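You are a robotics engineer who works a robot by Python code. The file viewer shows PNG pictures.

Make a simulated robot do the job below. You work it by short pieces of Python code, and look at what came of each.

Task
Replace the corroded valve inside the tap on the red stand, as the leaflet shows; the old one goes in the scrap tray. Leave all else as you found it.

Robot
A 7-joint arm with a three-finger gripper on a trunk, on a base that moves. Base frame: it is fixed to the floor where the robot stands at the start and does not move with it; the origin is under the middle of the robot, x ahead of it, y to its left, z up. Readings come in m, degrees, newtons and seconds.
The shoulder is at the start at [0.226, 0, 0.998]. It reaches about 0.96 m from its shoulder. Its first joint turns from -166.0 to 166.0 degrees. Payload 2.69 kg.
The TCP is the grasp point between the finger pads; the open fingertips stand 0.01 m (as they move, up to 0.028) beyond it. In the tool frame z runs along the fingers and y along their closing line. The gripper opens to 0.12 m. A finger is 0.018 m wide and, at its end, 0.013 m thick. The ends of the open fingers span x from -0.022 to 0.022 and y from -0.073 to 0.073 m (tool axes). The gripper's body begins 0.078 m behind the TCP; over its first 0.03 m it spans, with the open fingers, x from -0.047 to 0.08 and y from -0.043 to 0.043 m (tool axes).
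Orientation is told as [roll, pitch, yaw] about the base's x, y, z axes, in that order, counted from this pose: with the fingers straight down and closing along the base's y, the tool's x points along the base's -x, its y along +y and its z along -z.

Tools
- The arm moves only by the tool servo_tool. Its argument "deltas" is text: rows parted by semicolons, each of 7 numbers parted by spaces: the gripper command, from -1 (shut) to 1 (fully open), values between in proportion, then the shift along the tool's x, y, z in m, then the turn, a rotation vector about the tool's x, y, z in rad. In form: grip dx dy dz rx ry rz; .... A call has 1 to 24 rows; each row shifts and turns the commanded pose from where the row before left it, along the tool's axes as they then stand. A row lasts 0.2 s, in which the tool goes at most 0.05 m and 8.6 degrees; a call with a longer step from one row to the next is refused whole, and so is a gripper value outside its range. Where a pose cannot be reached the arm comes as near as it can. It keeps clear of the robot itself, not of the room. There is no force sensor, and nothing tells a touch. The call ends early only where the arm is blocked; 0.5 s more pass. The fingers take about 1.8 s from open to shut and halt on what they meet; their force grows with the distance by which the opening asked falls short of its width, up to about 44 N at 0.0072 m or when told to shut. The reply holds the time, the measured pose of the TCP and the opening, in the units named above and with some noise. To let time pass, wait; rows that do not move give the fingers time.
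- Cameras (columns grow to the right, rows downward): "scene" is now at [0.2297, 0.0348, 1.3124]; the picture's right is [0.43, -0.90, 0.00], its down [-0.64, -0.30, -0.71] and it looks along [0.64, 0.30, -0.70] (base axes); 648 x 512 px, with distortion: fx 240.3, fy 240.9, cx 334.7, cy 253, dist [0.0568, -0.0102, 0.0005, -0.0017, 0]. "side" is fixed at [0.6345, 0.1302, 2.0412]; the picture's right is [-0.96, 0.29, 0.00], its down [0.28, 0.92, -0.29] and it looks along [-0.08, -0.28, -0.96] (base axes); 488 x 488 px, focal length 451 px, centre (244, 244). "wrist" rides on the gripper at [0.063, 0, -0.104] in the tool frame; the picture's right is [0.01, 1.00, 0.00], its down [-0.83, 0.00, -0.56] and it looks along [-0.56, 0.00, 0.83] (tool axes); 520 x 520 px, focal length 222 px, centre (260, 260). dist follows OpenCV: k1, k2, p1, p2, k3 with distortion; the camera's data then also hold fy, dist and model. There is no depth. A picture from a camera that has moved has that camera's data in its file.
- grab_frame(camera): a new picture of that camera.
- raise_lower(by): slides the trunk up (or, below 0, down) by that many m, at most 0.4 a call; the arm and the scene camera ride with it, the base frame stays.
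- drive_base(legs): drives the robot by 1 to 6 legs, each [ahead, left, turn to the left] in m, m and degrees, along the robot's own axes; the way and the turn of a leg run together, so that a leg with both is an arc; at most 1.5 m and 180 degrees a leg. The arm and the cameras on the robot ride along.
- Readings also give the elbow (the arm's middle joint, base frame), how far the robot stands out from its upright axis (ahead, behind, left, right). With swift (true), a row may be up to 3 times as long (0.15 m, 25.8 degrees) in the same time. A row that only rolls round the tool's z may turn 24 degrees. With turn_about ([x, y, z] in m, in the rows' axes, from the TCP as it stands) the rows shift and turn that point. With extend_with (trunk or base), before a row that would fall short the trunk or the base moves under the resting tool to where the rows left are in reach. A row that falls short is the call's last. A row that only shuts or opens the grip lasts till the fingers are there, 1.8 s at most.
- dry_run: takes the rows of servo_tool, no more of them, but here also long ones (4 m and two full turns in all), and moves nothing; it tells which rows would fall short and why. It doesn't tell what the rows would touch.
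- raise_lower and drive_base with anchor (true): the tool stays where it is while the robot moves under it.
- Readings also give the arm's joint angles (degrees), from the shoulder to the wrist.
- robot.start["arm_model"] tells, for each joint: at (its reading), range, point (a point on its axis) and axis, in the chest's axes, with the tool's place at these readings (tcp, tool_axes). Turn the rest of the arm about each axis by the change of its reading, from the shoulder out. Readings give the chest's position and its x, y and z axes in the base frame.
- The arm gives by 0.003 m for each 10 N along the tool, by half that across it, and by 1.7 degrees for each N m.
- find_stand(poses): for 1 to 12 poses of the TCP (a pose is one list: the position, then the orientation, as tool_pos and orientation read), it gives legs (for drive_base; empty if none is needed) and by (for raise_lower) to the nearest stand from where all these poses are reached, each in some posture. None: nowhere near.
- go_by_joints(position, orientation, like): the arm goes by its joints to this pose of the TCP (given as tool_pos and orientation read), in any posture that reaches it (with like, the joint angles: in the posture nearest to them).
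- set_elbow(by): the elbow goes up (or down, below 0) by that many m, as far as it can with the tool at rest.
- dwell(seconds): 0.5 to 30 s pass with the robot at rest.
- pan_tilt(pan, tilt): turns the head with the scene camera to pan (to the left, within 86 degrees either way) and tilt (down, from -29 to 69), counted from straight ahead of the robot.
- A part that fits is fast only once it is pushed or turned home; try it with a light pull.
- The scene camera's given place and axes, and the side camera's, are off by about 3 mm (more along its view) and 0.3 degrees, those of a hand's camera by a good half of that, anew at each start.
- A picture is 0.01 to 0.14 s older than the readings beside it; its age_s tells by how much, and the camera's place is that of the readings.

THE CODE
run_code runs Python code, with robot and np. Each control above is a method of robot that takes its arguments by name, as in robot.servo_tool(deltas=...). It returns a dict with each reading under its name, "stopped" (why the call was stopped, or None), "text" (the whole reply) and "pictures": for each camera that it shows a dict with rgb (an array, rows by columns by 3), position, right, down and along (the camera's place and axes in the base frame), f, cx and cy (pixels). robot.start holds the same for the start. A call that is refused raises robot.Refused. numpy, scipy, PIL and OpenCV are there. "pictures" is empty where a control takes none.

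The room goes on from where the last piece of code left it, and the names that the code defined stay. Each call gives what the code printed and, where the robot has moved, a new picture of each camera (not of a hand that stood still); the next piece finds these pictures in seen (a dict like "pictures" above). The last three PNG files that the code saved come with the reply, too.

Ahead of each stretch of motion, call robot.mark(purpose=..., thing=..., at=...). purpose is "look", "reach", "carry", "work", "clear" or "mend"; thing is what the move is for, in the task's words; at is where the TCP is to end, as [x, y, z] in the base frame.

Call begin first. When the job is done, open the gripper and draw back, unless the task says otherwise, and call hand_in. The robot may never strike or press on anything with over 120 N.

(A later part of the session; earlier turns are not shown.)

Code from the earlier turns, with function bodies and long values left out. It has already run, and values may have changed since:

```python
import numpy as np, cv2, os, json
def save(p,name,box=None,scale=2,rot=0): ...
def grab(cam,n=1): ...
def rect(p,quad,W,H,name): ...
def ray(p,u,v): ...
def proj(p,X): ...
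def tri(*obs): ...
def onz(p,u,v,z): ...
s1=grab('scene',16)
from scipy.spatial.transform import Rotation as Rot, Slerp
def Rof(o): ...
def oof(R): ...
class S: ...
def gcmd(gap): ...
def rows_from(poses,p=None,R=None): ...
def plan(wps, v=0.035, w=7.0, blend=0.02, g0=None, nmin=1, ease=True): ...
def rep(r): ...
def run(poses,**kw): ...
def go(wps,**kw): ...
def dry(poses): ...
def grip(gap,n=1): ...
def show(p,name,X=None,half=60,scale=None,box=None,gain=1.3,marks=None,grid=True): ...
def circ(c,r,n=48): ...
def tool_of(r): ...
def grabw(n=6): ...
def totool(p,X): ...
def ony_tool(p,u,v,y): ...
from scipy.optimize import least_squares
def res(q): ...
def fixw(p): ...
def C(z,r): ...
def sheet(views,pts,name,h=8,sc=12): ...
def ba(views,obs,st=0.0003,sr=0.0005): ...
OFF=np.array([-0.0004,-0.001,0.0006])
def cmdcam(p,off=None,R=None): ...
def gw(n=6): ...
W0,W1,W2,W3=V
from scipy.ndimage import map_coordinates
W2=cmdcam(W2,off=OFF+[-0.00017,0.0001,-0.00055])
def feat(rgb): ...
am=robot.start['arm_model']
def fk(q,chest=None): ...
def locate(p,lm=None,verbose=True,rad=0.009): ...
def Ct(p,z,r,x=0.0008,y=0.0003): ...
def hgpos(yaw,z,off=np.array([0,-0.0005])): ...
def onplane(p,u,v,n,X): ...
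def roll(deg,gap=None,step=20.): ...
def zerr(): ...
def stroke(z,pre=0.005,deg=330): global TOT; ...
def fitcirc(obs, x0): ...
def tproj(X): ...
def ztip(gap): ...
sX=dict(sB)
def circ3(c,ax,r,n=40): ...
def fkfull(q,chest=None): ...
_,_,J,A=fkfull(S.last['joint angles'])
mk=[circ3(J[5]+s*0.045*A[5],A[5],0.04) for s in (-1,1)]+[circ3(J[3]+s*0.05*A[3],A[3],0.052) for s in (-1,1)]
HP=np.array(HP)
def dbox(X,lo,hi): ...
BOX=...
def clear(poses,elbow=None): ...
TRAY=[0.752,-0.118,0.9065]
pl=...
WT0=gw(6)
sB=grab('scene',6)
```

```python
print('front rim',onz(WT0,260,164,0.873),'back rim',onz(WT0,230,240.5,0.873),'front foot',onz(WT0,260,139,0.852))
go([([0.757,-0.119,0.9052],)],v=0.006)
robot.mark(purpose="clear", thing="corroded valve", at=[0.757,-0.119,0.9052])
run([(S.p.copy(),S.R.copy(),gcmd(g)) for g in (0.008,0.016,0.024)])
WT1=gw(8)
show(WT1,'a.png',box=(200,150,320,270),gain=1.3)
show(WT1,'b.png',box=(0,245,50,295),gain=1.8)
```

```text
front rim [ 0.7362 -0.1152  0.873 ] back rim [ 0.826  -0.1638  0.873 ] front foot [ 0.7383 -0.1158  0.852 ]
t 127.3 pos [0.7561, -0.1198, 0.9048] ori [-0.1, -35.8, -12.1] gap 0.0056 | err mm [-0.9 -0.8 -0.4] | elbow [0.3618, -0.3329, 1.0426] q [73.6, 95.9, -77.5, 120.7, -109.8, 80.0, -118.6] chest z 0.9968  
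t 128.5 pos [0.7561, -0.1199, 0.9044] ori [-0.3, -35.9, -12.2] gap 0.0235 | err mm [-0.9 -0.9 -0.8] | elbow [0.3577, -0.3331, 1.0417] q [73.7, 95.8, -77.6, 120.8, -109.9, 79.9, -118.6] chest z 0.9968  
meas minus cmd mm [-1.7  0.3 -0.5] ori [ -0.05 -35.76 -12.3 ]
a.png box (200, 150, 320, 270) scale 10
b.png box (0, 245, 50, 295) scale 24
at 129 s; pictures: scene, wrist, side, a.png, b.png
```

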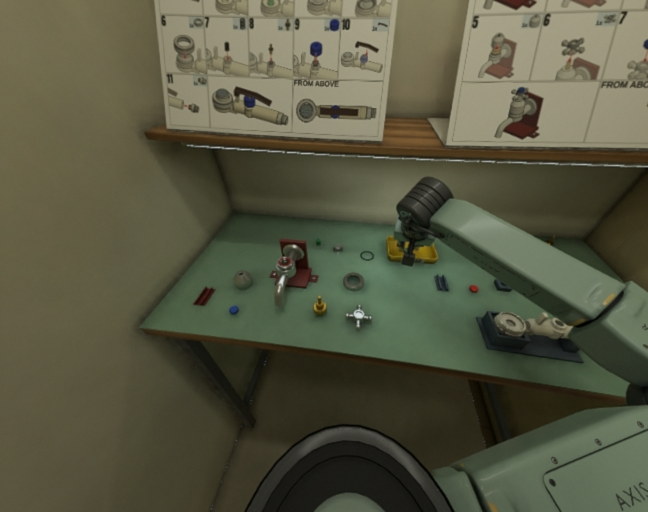

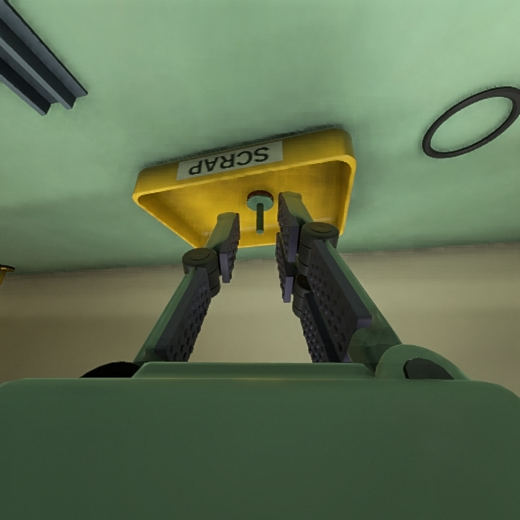

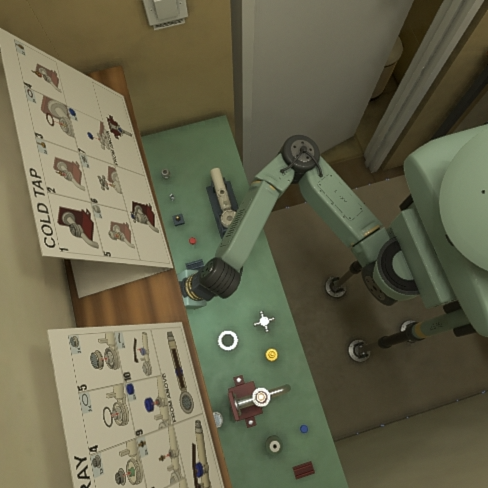

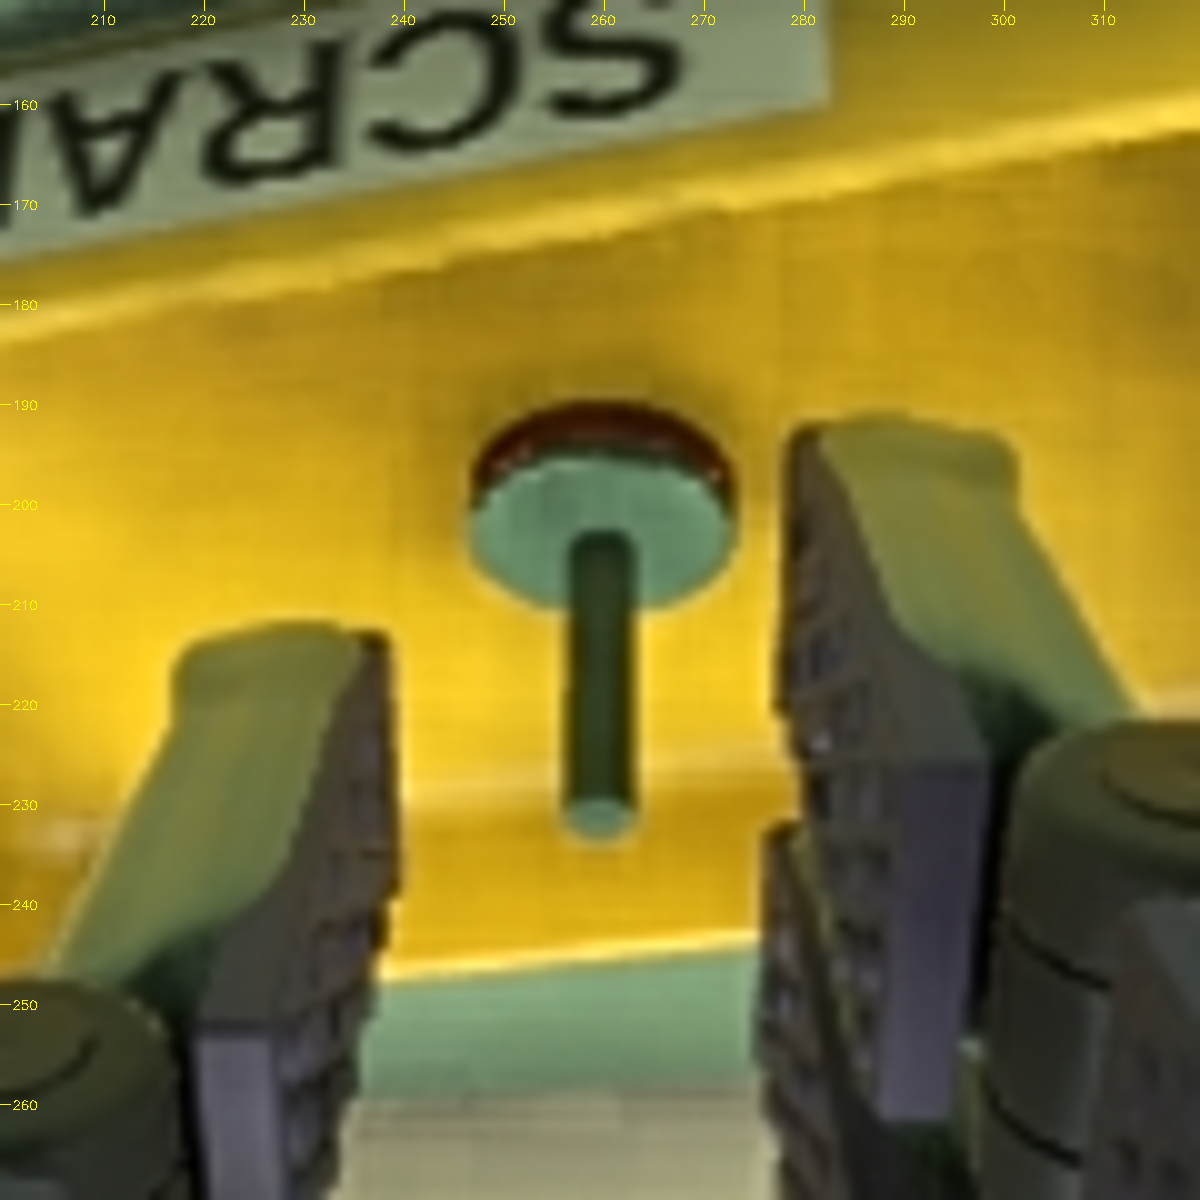

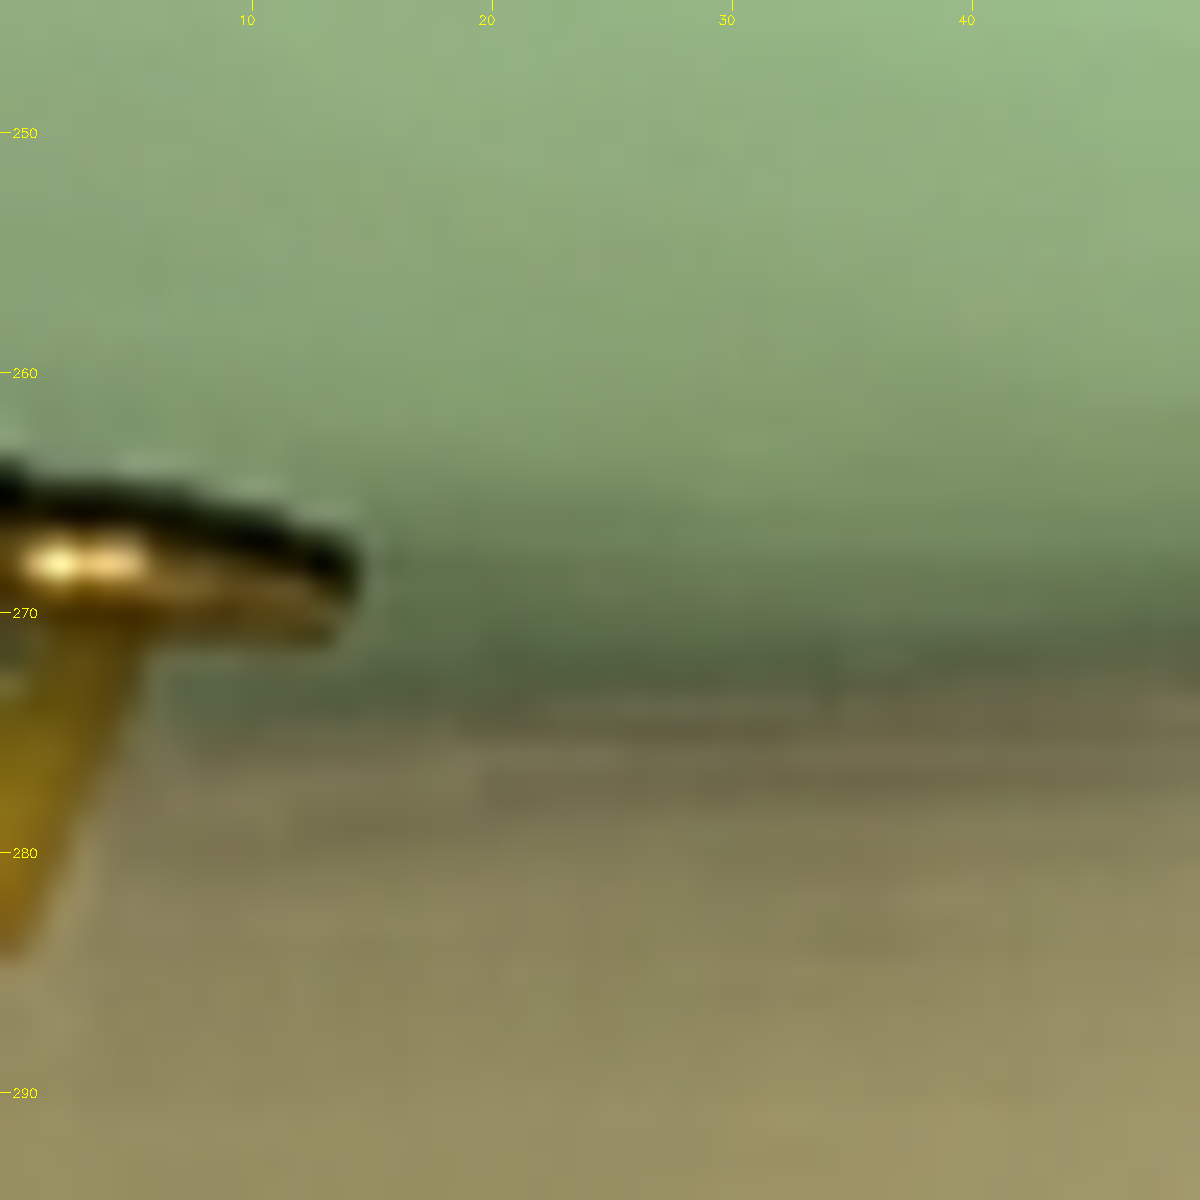

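```python
show(WT0,'b.png',box=(0,245,50,295),gain=1.8)
print(tri((WT0,12.5,263.3),(s1,250+1066/8-.5,325+178/8-.5)))
pl=plan([([0.738,-0.122,0.945],[0,-38,-14],0.024),([0.755,-0.30,0.94],[0,-46,-28],0.022),([0.815,-0.478,0.915],[0,-47,-35],0.02)],v=0.035,w=5,blend=0.03)
print(len(pl));clear(pl);dry(pl)
```

```text
b.png box (0, 245, 50, 295) scale 24
(array([ 0.8719, -0.5221,  0.8571]), [0.0006, 0.0006])
14
{'shelf': 0.012, 'spray': 0.019, 'holder': 0.042, 'conn': 0.043, 'knob/lever': 0.018, 'stand': 0.186, 'headgear': 0.157, 'handle': 0.104, 'chring': 0.103, 'wallR': 0.109, 'wallB': 0.048} wrist end [ 0.674 -0.379  1.075]
every row is in reach
at 129 s; pictures: scene, wrist, side, b.png
```

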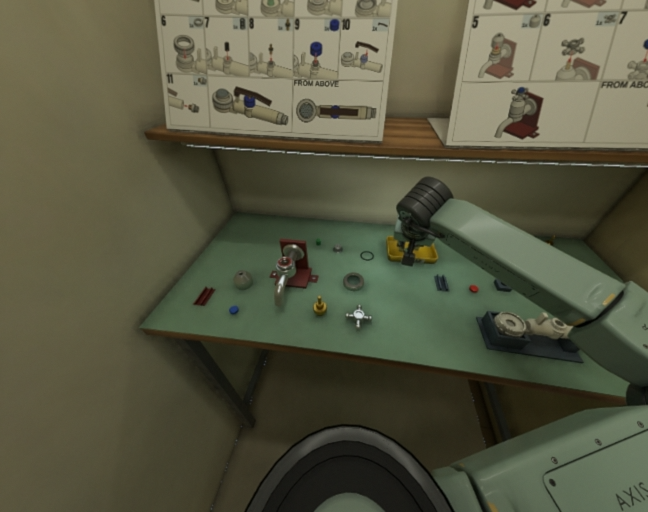

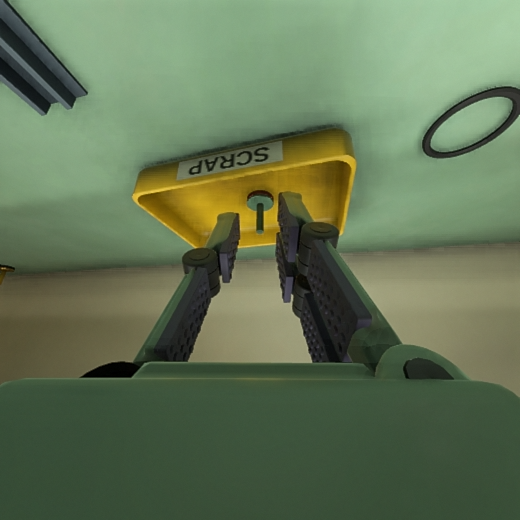

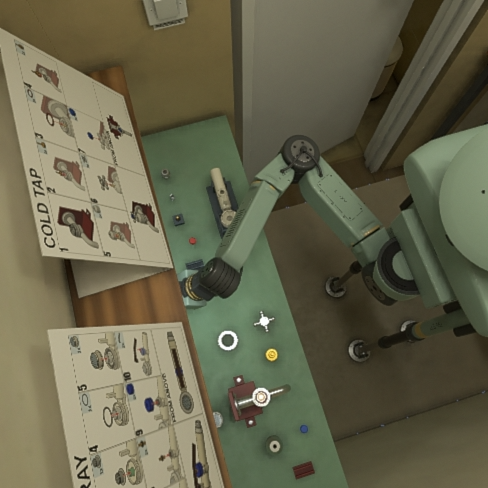

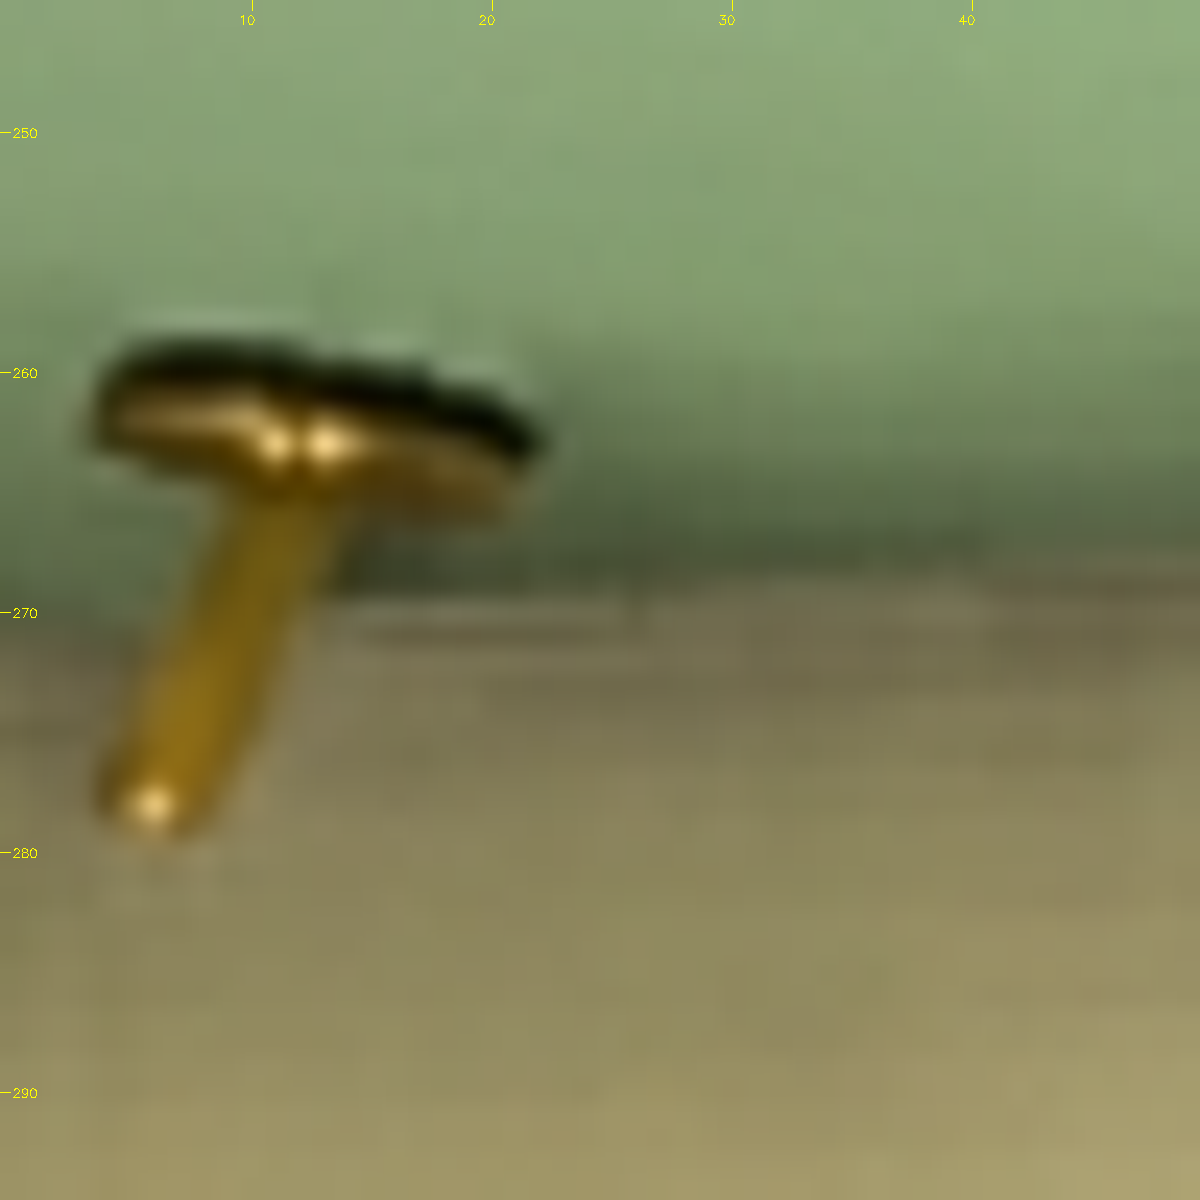

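```python
pl=plan([([0.742,-0.122,0.945],[0,-38,-14],0.024),([0.772,-0.30,0.938],[0,-47,-28],0.022),([0.795,-0.425,0.922],[0,-47,-35],0.02)],v=0.035,w=5,blend=0.03)
clear(pl)
robot.mark(purpose="reach", thing="new valve", at=[0.858,-0.512,0.898])
run(pl)
WN0=gw(8)
show(WN0,'a.png',[0.872,-0.522,0.866],half=35,gain=1.8)
```

```text
{'shelf': 0.018, 'spray': 0.021, 'holder': 0.049, 'conn': 0.05, 'knob/lever': 0.016, 'stand': 0.186, 'headgear': 0.158, 'handle': 0.104, 'chring': 0.103, 'wallR': 0.162, 'wallB': 0.068} wrist end [ 0.654 -0.326  1.082]
t 131.6 pos [0.7924, -0.4248, 0.9213] ori [-0.2, -47.0, -35.4] gap 0.0203 | err mm [-2.6  0.2 -0.7] | elbow [0.2956, -0.3544, 1.0164] q [84.2, 92.3, -80.0, 94.1, -121.6, 67.3, -130.1] chest z 0.9986  
meas minus cmd mm [-2.6 -0.3  0.8] ori [ 4.000e-02 -4.705e+01 -3.547e+01]
a.png box (193, 185, 263, 255) scale 17
at 132 s; pictures: scene, wrist, side, a.png
```

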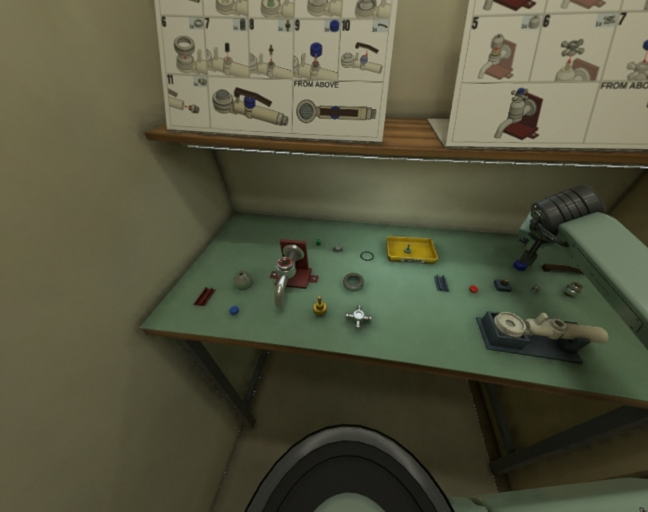

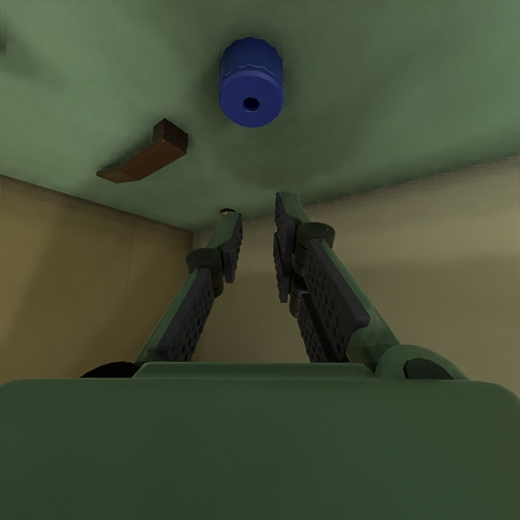

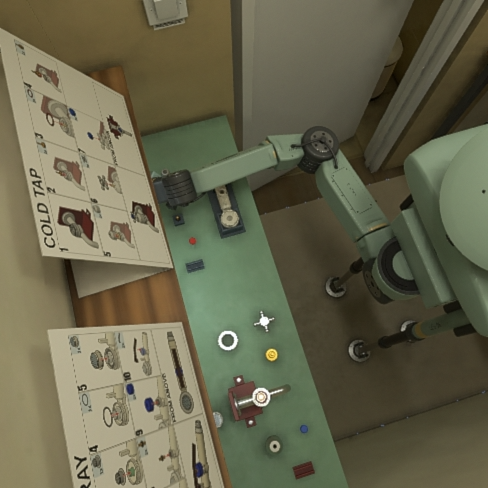

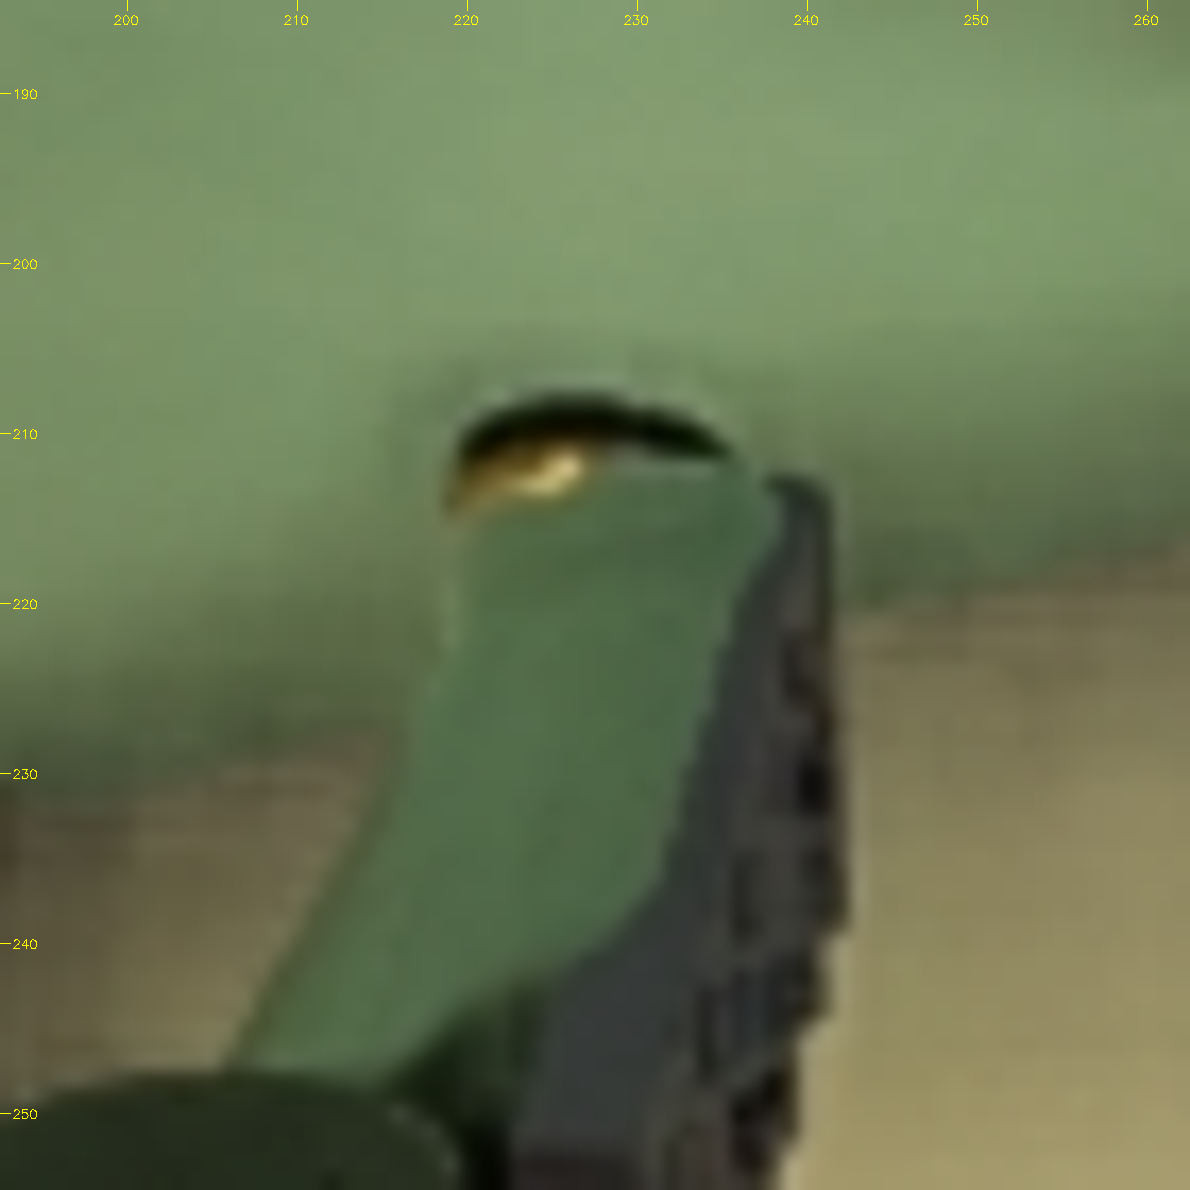

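```python
print('knob top',tri((WN0,251,104),(s1,250+985/8-.5,325+398/8-.5)))
BOX['knob/lever']=([0.735,-0.56,0.85],[0.78,-0.385,0.878])
ORI=[0,-46,-35];RN=Rof(ORI);fw=np.array([np.cos(np.radians(35)),-np.sin(np.radians(35)),0])
TOP=np.array([0.872,-0.522,0.881]);INH=np.array([0.0035,0,0.021])
G=TOP-RN@INH-OFF+[0.0012,0,0];print(G)
pl=plan([(G-0.026*fw+[0,0,0.008],ORI,0.02)],v=0.025)
clear(pl);dry(pl);run(pl)
WN1=gw(10)
show(WN1,'a.png',[0.872,-0.522,0.866],half=40,gain=1.8,marks=[TOP,circ([0.872,-0.522,0.852],.0095)])
```

```text
knob top (array([ 0.7779, -0.4174,  0.8512]), [0.0012, 0.0012])
[ 0.86321739 -0.51373002  0.89750552]
{'shelf': 0.01, 'spray': 0.048, 'holder': 0.046, 'conn': 0.043, 'knob/lever': 0.013, 'stand': 0.43, 'headgear': 0.396, 'handle': 0.326, 'chring': 0.338, 'wallR': 0.088, 'wallB': 0.021} wrist end [ 0.703 -0.402  1.069]
every row is in reach
t 133.1 pos [0.8391, -0.4987, 0.9049] ori [0.0, -45.8, -35.5] gap 0.0203 | err mm [-2.8  0.1 -0.6] | elbow [0.3529, -0.3383, 1.0073] q [75.4, 92.0, -80.4, 70.9, -116.2, 60.7, -144.5] chest z 0.9902  
meas minus cmd mm [-3.4 -1.1 -1.5] ori [  0.06 -45.85 -35.39]
a.png box (217, 167, 297, 247) scale 15
at 133 s; pictures: scene, wrist, side, a.png
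```

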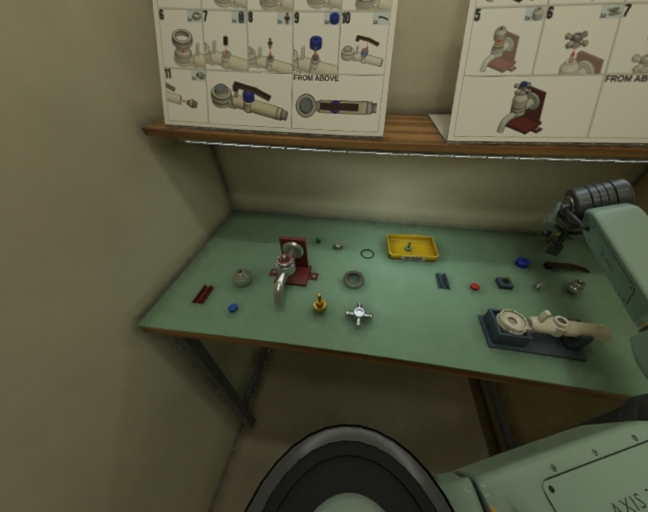

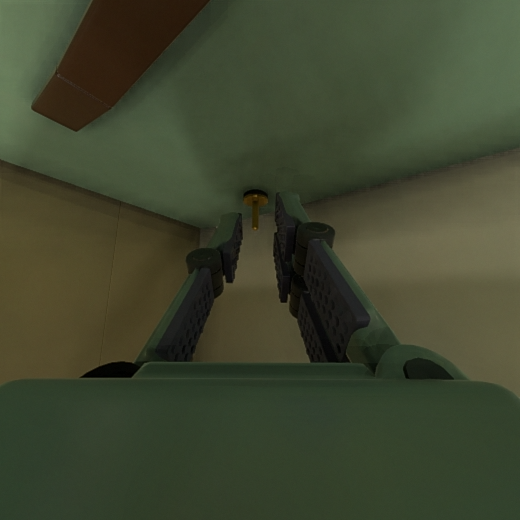

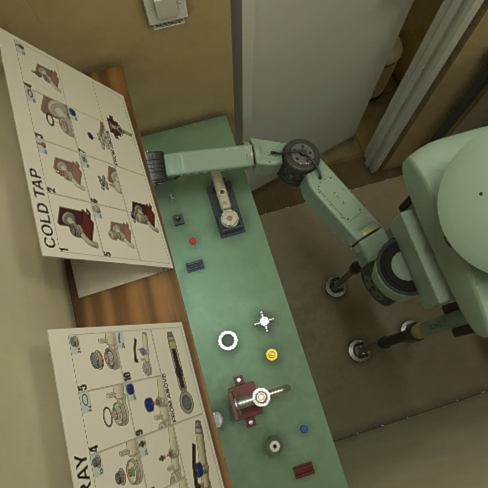

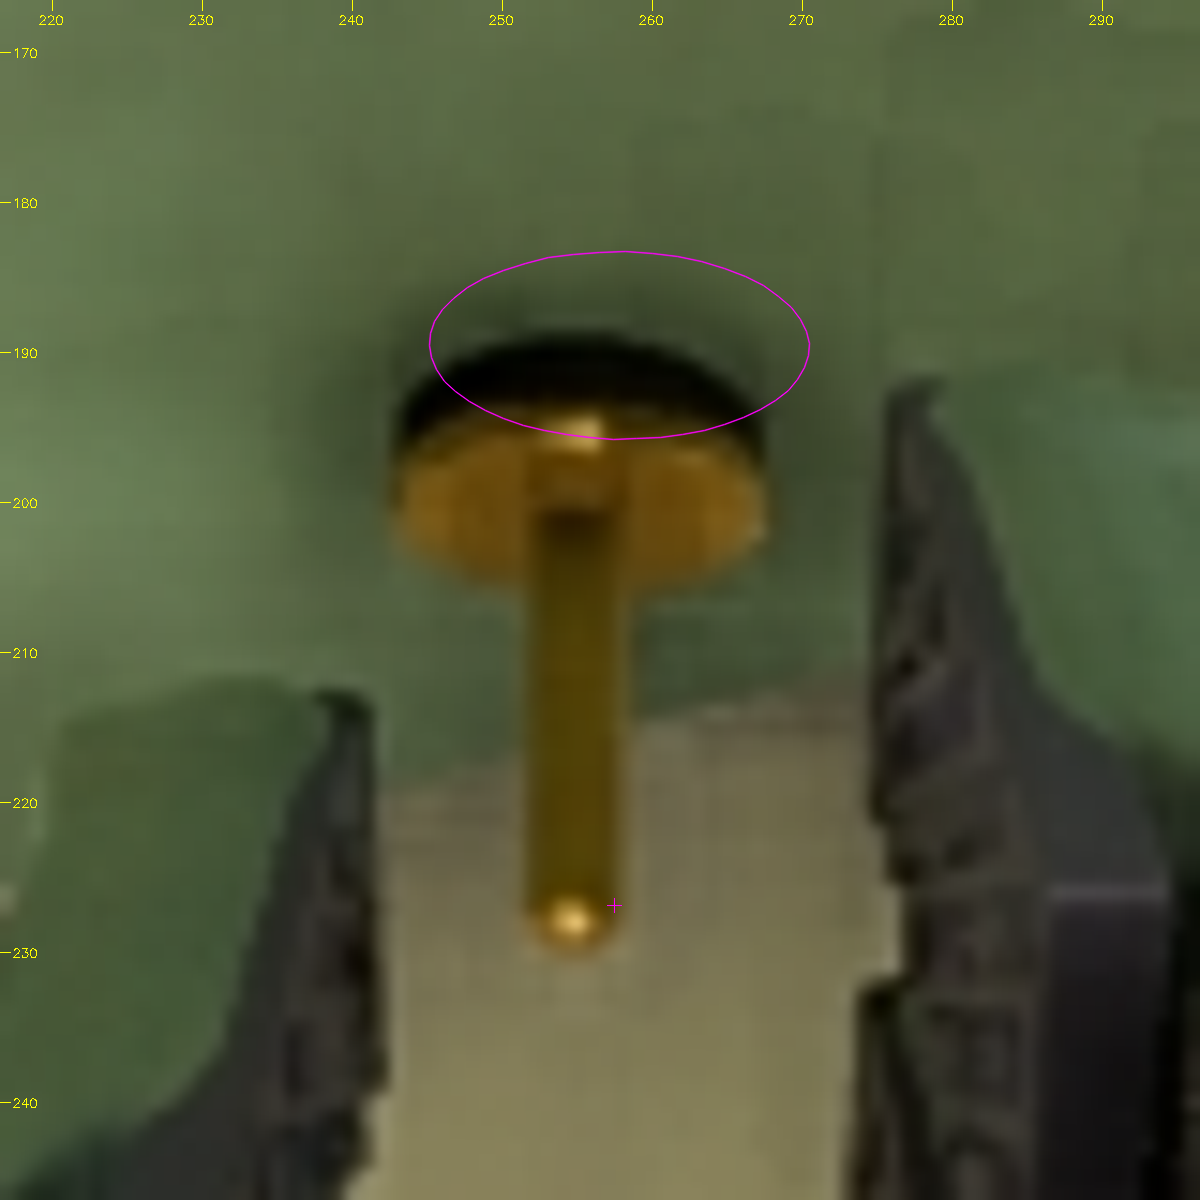

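```python
def meascam(p,w=1.0): return cmdcam(p,off=OFF+w*(p['meas']-p['cmd']-OFF))
A0,A1,A2,A3=[meascam(p,0.8) for p in (WT0,WN0,WN1,WT1)]
print('top',tri((A0,5.9,278.3),(A2,254.8,228.2)),'disc',tri((A0,12.3,263.8),(A2,255.1,201.5)))
def width(p,v,u0,u1):
    us=np.arange(u0,u1,0.05);c=p['rgb'][...,0]-p['rgb'][...,1]*0.75 if False else p['rgb'].mean(-1)
    I=np.mean([map_coordinates(c,[np.full_like(us,v+k),us],order=3) for k in (-.5,0,.5)],0);g=np.abs(np.gradient(I));m=len(us)//2
    return us[np.argmax(g[:m//2])],us[len(us)-m//2+np.argmax(g[-(m//2):])]
print(width(WN1,196,238,272),width(WT1,198.5,242,278))
# valve model fit: silhouette measurements
def vmodel(p,x,y,z0,r,hd,H):
    b=proj(p,circ([x,y,z0],r,200));t=proj(p,circ([x,y,z0+hd],r,200));m=proj(p,circ([x,y,z0+0.002],r,200));top=proj(p,[x,y,z0+H])
    return np.array([m[:,0].min(),m[:,0].max(),b[:,1].min(),t[:,1].max(),top[0],top[1]])
o1=np.array([*width(WN1,196,238,272),188.3,206.6,254.8,228.2]);o3=np.array([*width(WT1,198.5,242,278),189.5,210.8,259.6,231.4])
def res(q):
    r,hd,H=q[:3];out=list((vmodel(A2,*q[3:6],r,hd,H)-o1)/0.3)+list((vmodel(A3,*q[6:9],r,hd,H)-o3)/0.3)
    out+=[(r-0.0093)/0.0002,(H-hd-0.023)/0.0012,(q[5]-0.8515)/0.0015,(q[8]-0.854)/0.002]
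    out+=list((proj(A0,[q[3],q[4],q[5]+H])-[5.9,278.3])/2.0)
    return np.array(out)
f=least_squares(res,[.0093,.005,.028,.872,-.522,.852,.775,-.122,.854],x_scale=.001);print(f.x.round(4),f.fun.round(1),(np.sqrt(np.diag(np.linalg.inv(f.jac.T@f.jac)))*1000).round(1))
VQ=f.x.copy();TOP=np.array([VQ[3],VQ[4],VQ[5]+VQ[2]]);print('top in tool',(A2['R'].T@(TOP-A2['tcp'])*1000).round(1))
```

```text
top (array([ 0.8721, -0.5274,  0.8791]), [0.0001, 0.0001]) disc (array([ 0.8733, -0.5286,  0.8565]), [0.0006, 0.0006])
(np.float64(242.65000000000106), np.float64(267.5000000000067)) (np.float64(246.55000000000103), np.float64(273.2500000000071))
[ 0.0095  0.0052  0.0272  0.8724 -0.5276  0.8521  0.7798 -0.124   0.8546] [ 0.3 -0.2  0.7 -1.6 -0.1  0.6  0.4 -0.6 -0.8  1.4  0.2 -0.5  1.  -0.8
  0.4  0.3  0.   0.1] [0.1 0.3 0.4 1.5 1.1 0.9 1.6 0.4 1.2]
top in tool [-11.5  -2.5  48.7]
at 133 s; pictures: none, as the robot has not moved
```

```python
dl=A2['R']@(A2['R'].T@(TOP-A2['tcp'])-[0.0035,0,0.0205]);print(dl)
G=S.p+dl
pl=plan([(S.p+dl*0.6+[0,0,dl[2]*0.2],None,0.017),(G,None,0.015)],v=0.008,blend=0.005)
clear(pl);run(pl)
WN2=gw(10);A4=meascam(WN2,0.8)
o4p=vmodel(A4,*VQ[3:6],*VQ[:3]);print(o4p.round(1),'top in tool',(A4['R'].T@(TOP-A4['tcp'])*1000).round(1))
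show(A4,'a.png',TOP-[0,0,0.013],half=35,gain=2.0,marks=[TOP,circ(VQ[3:6],.0095)])
```

```text
[ 0.02352789 -0.01980166 -0.00886724]
{'shelf': 0.014, 'spray': 0.093, 'holder': 0.057, 'conn': 0.036, 'knob/lever': 0.029, 'stand': 0.496, 'headgear': 0.467, 'handle': 0.391, 'chring': 0.402, 'wallR': 0.068, 'wallB': 0.0} wrist end [ 0.727 -0.422  1.06 ]
t 135.2 pos [0.8626, -0.5202, 0.8955] ori [-0.3, -46.0, -35.0] gap 0.0153 | err mm [-2.8 -1.6 -1.1] | elbow [0.3811, -0.3278, 1.0079] q [70.4, 91.6, -80.7, 60.9, -114.9, 57.9, -149.8] chest z 0.9902  
meas minus cmd mm [-3.5 -0.5  0.3] ori [ -0.37 -46.02 -35.06]
[242.9 273.2 174.6 197.5 257.6 224.1] top in tool [ 4.3 -0.2 21.7]
a.png box (222, 169, 292, 239) scale 17
at 135 s; pictures: scene, wrist, side, a.png
```

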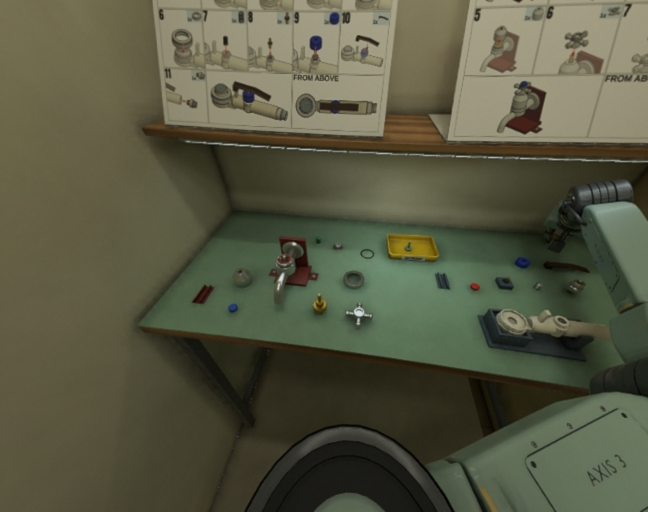

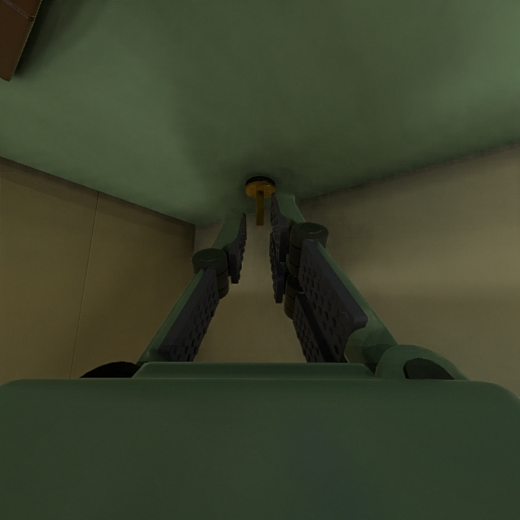

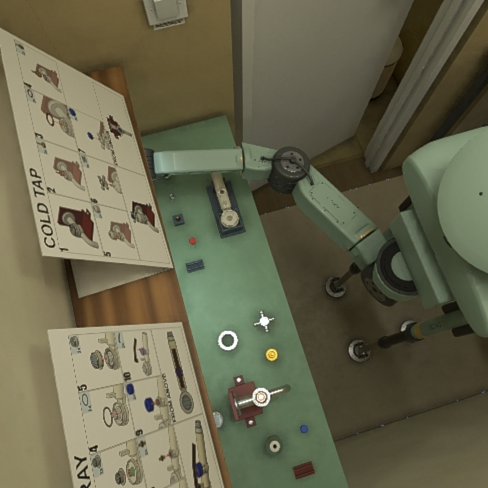

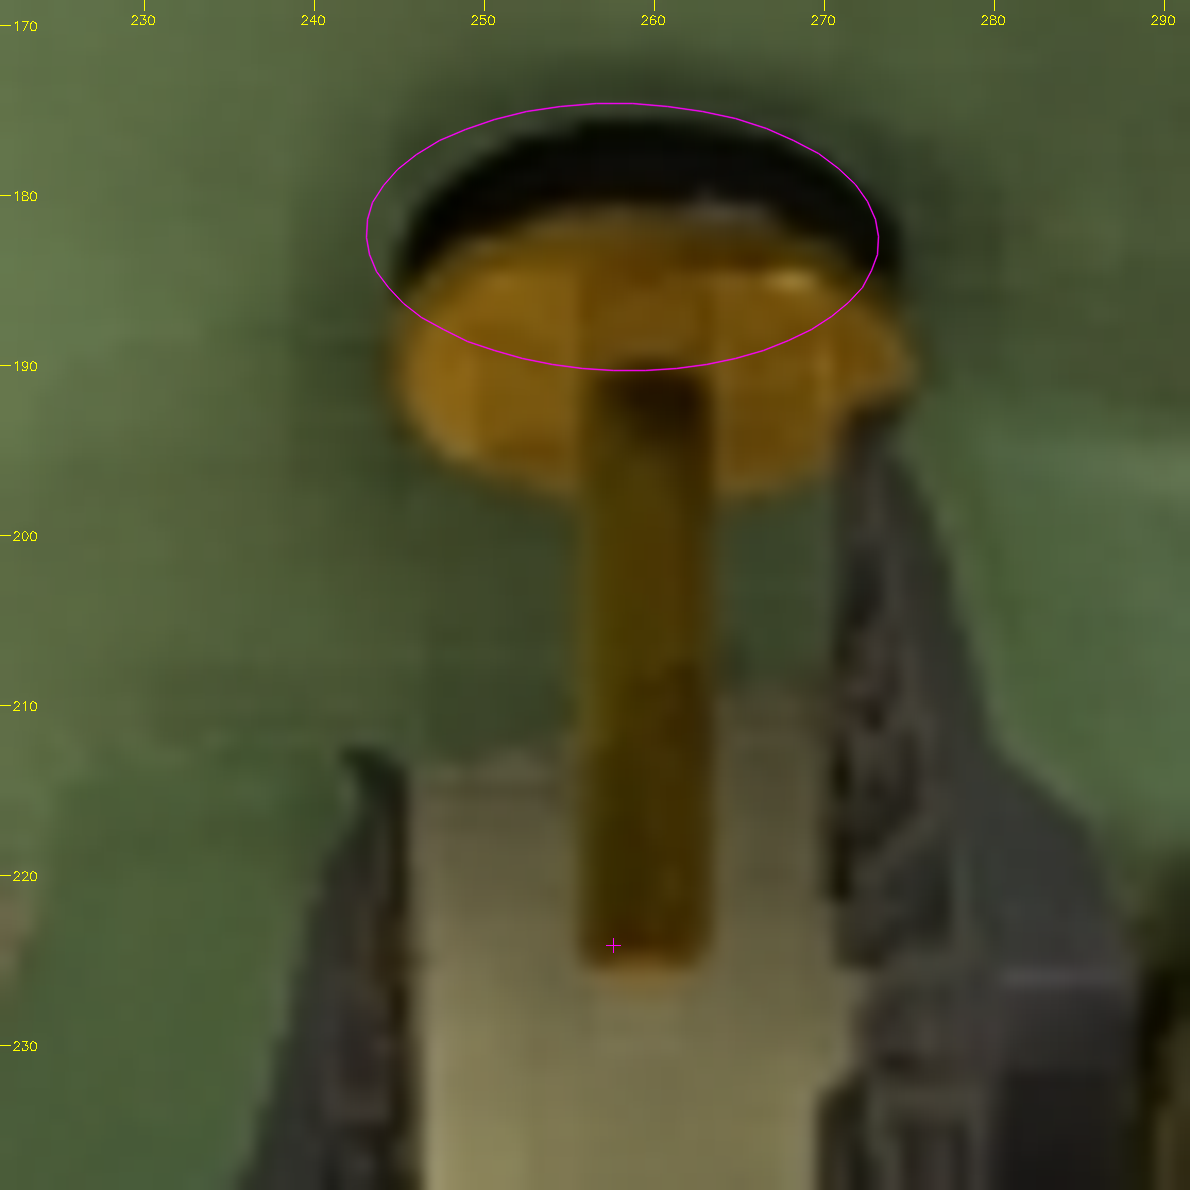

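```python
print('wall foot',onz(A4,250,213.3,0.852),onz(A4,400,178,0.852),onz(A4,500,151,0.852))
q=S.p+S.R@[0,0.001,0]
run([(q,S.R.copy(),gcmd(0.010)),(q,S.R.copy(),gcmd(0.007)),(q,S.R.copy(),-1.0),(q,S.R.copy(),-1.0)])
WN3=gw(8);N_G=S.p.copy()
show(WN3,'a.png',box=(222,169,292,239),gain=2.2)
```

```text
wall foot [ 0.9092 -0.5624  0.852 ] [ 0.9153 -0.4538  0.852 ] [ 0.9139 -0.4122  0.852 ]
t 136.4 pos [0.8622, -0.5188, 0.8951] ori [0.1, -45.6, -35.3] gap 0.0048 | err mm [-3.8 -1.  -1.5] | elbow [0.3811, -0.3278, 1.0079] q [70.3, 91.6, -80.5, 60.7, -114.5, 58.1, -149.9] chest z 0.9902  
meas minus cmd mm [-4.4 -1.1 -0.4] ori [  0.14 -45.65 -35.39]
a.png box (222, 169, 292, 239) scale 17
at 136 s; pictures: scene, wrist, side, a.png
```

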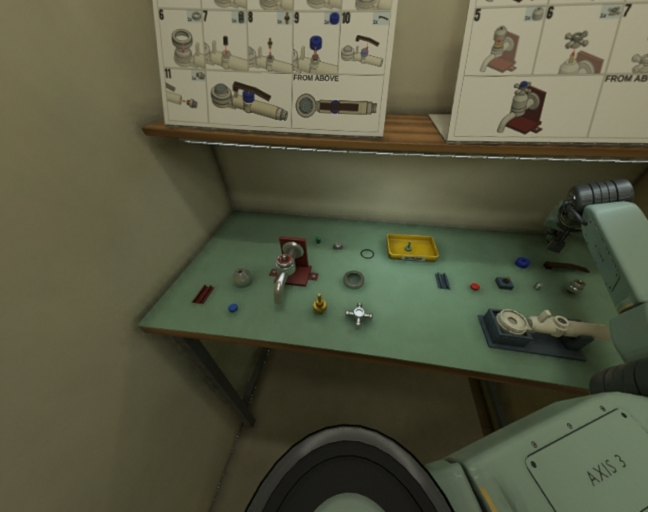

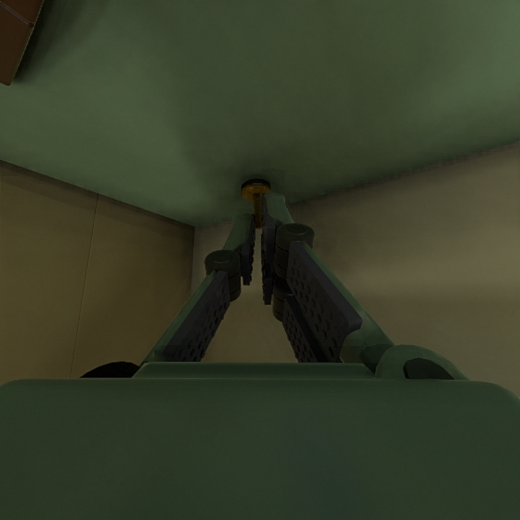

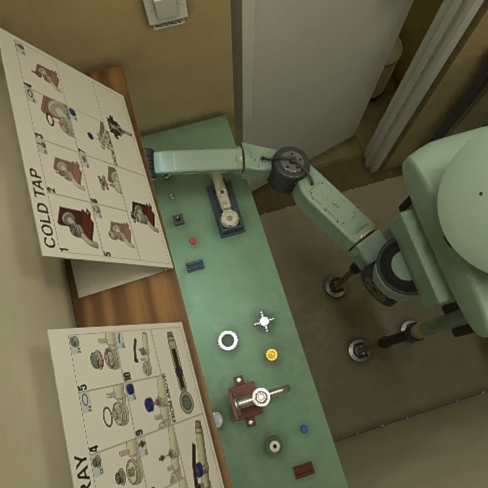

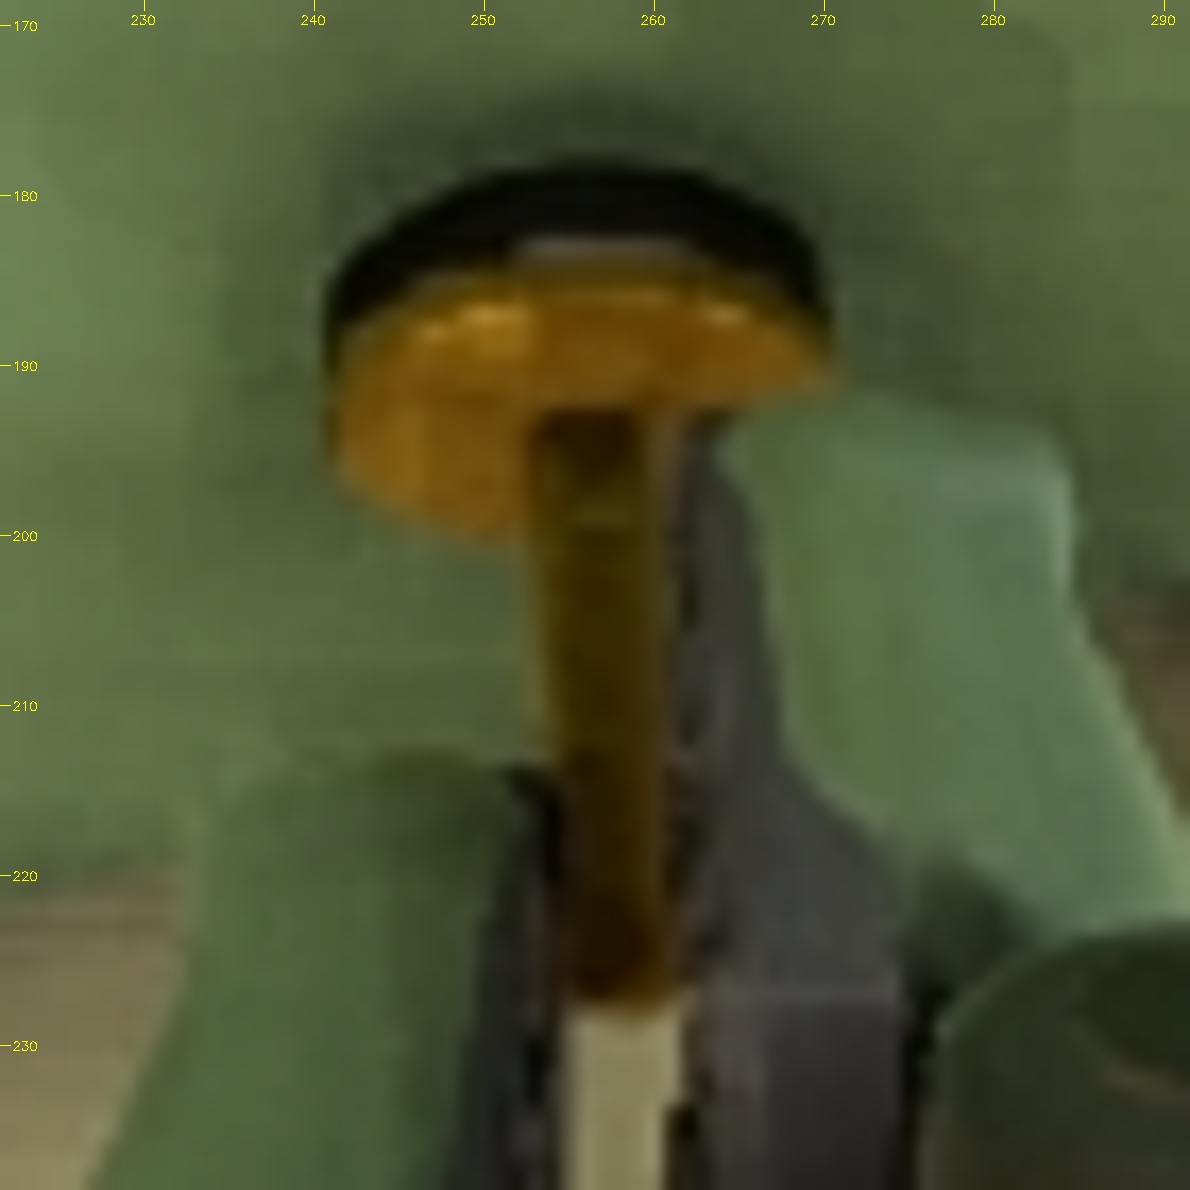

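```python
BOX['wallB']=([0.912,-1,0],[2,1,2])
N_T=np.array([0.592,-0.078,0.8952]);ORI2=[0,-46,30]
pl=plan([(S.p+[-0.004,0.003,0.008],),([0.835,-0.492,0.908],[0,-46,-35]),([0.795,-0.425,0.926],[0,-47,-35]),([0.765,-0.29,0.942],[0,-47,-20]),([0.67,-0.15,0.945],[0,-46,10]),(N_T+[0.004,-0.004,0.03],ORI2),(N_T+[0,0,0.010],ORI2)],v=0.033,w=6,blend=0.025)
print(len(pl));clear(pl);dry(pl)
vb=np.array([p+R@(Rof(ORI).T@np.array([0.0105,-0.008,-0.0447])) for p,R,g in pl]);print(vb.round(3))
```

```text
20
{'shelf': 0.009, 'spray': 0.018, 'holder': 0.047, 'conn': 0.041, 'knob/lever': 0.015, 'stand': 0.171, 'headgear': 0.117, 'handle': 0.031, 'chring': 0.055, 'wallR': 0.073, 'wallB': 0.01} wrist end [ 0.446 -0.163  1.068]
every row is in reach
[[ 0.871 -0.522  0.86 ]
 [ 0.854 -0.507  0.862]
 [ 0.836 -0.483  0.868]
 [ 0.82  -0.457  0.875]
 [ 0.807 -0.431  0.881]
 [ 0.8   -0.401  0.885]
 [ 0.793 -0.37   0.889]
 [ 0.787 -0.339  0.892]
 [ 0.78  -0.309  0.896]
 [ 0.768 -0.28   0.898]
 [ 0.751 -0.253  0.898]
 [ 0.734 -0.226  0.899]
 [ 0.716 -0.199  0.899]
 [ 0.699 -0.172  0.9  ]
 [ 0.68  -0.147  0.899]
 [ 0.659 -0.125  0.894]
 [ 0.638 -0.105  0.888]
 [ 0.617 -0.085  0.883]
 [ 0.606 -0.074  0.871]
 [ 0.604 -0.072  0.86 ]]
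at 136 s; pictures: scene, wrist, side
```

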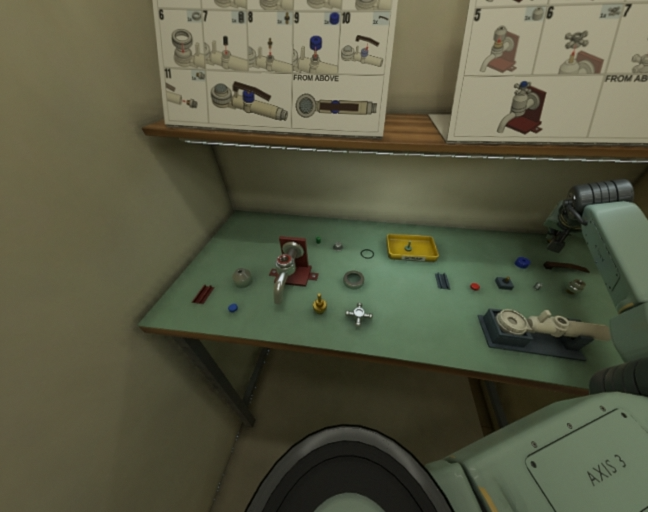

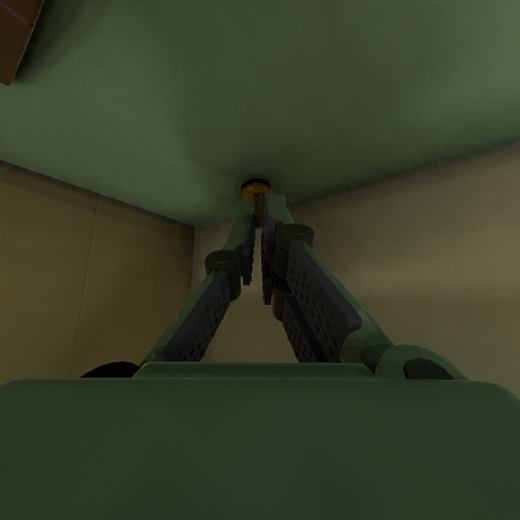

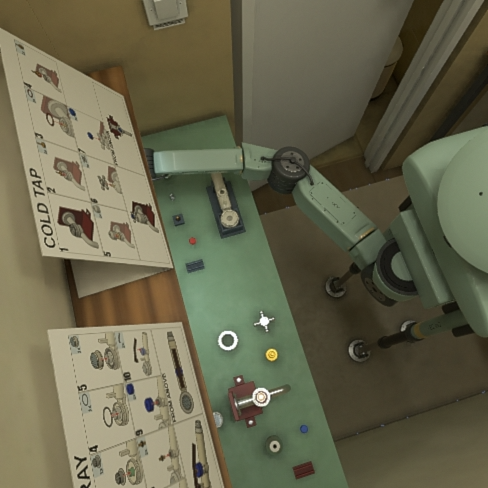

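```python
robot.mark(purpose="carry", thing="new valve (out from under the shelf)", at=list(N_T))
run(pl)
WN4=gw(8);sB=grab('scene',6)
show(WN4,'a.png',box=(222,165,292,235),gain=1.5)
show(sB,'b.png',[0.6,-0.072,0.87],half=40,gain=1.6)
```

```text
t 140.9 pos [0.5898, -0.0773, 0.9039] ori [0.0, -45.9, 29.7] gap 0.0048 | err mm [-2.2  0.7 -1.3] | elbow [0.1601, -0.3533, 0.9552] q [106.0, 81.7, -71.0, 145.6, -87.1, 62.4, -169.0] chest z 0.9934  
meas minus cmd mm [-1.   1.1 -2.1] ori [-3.000e-02 -4.582e+01  2.962e+01]
a.png box (222, 165, 292, 235) scale 17
b.png box (352, 255, 432, 335) scale 15
at 141 s; pictures: scene, wrist, side, a.png, b.png
```

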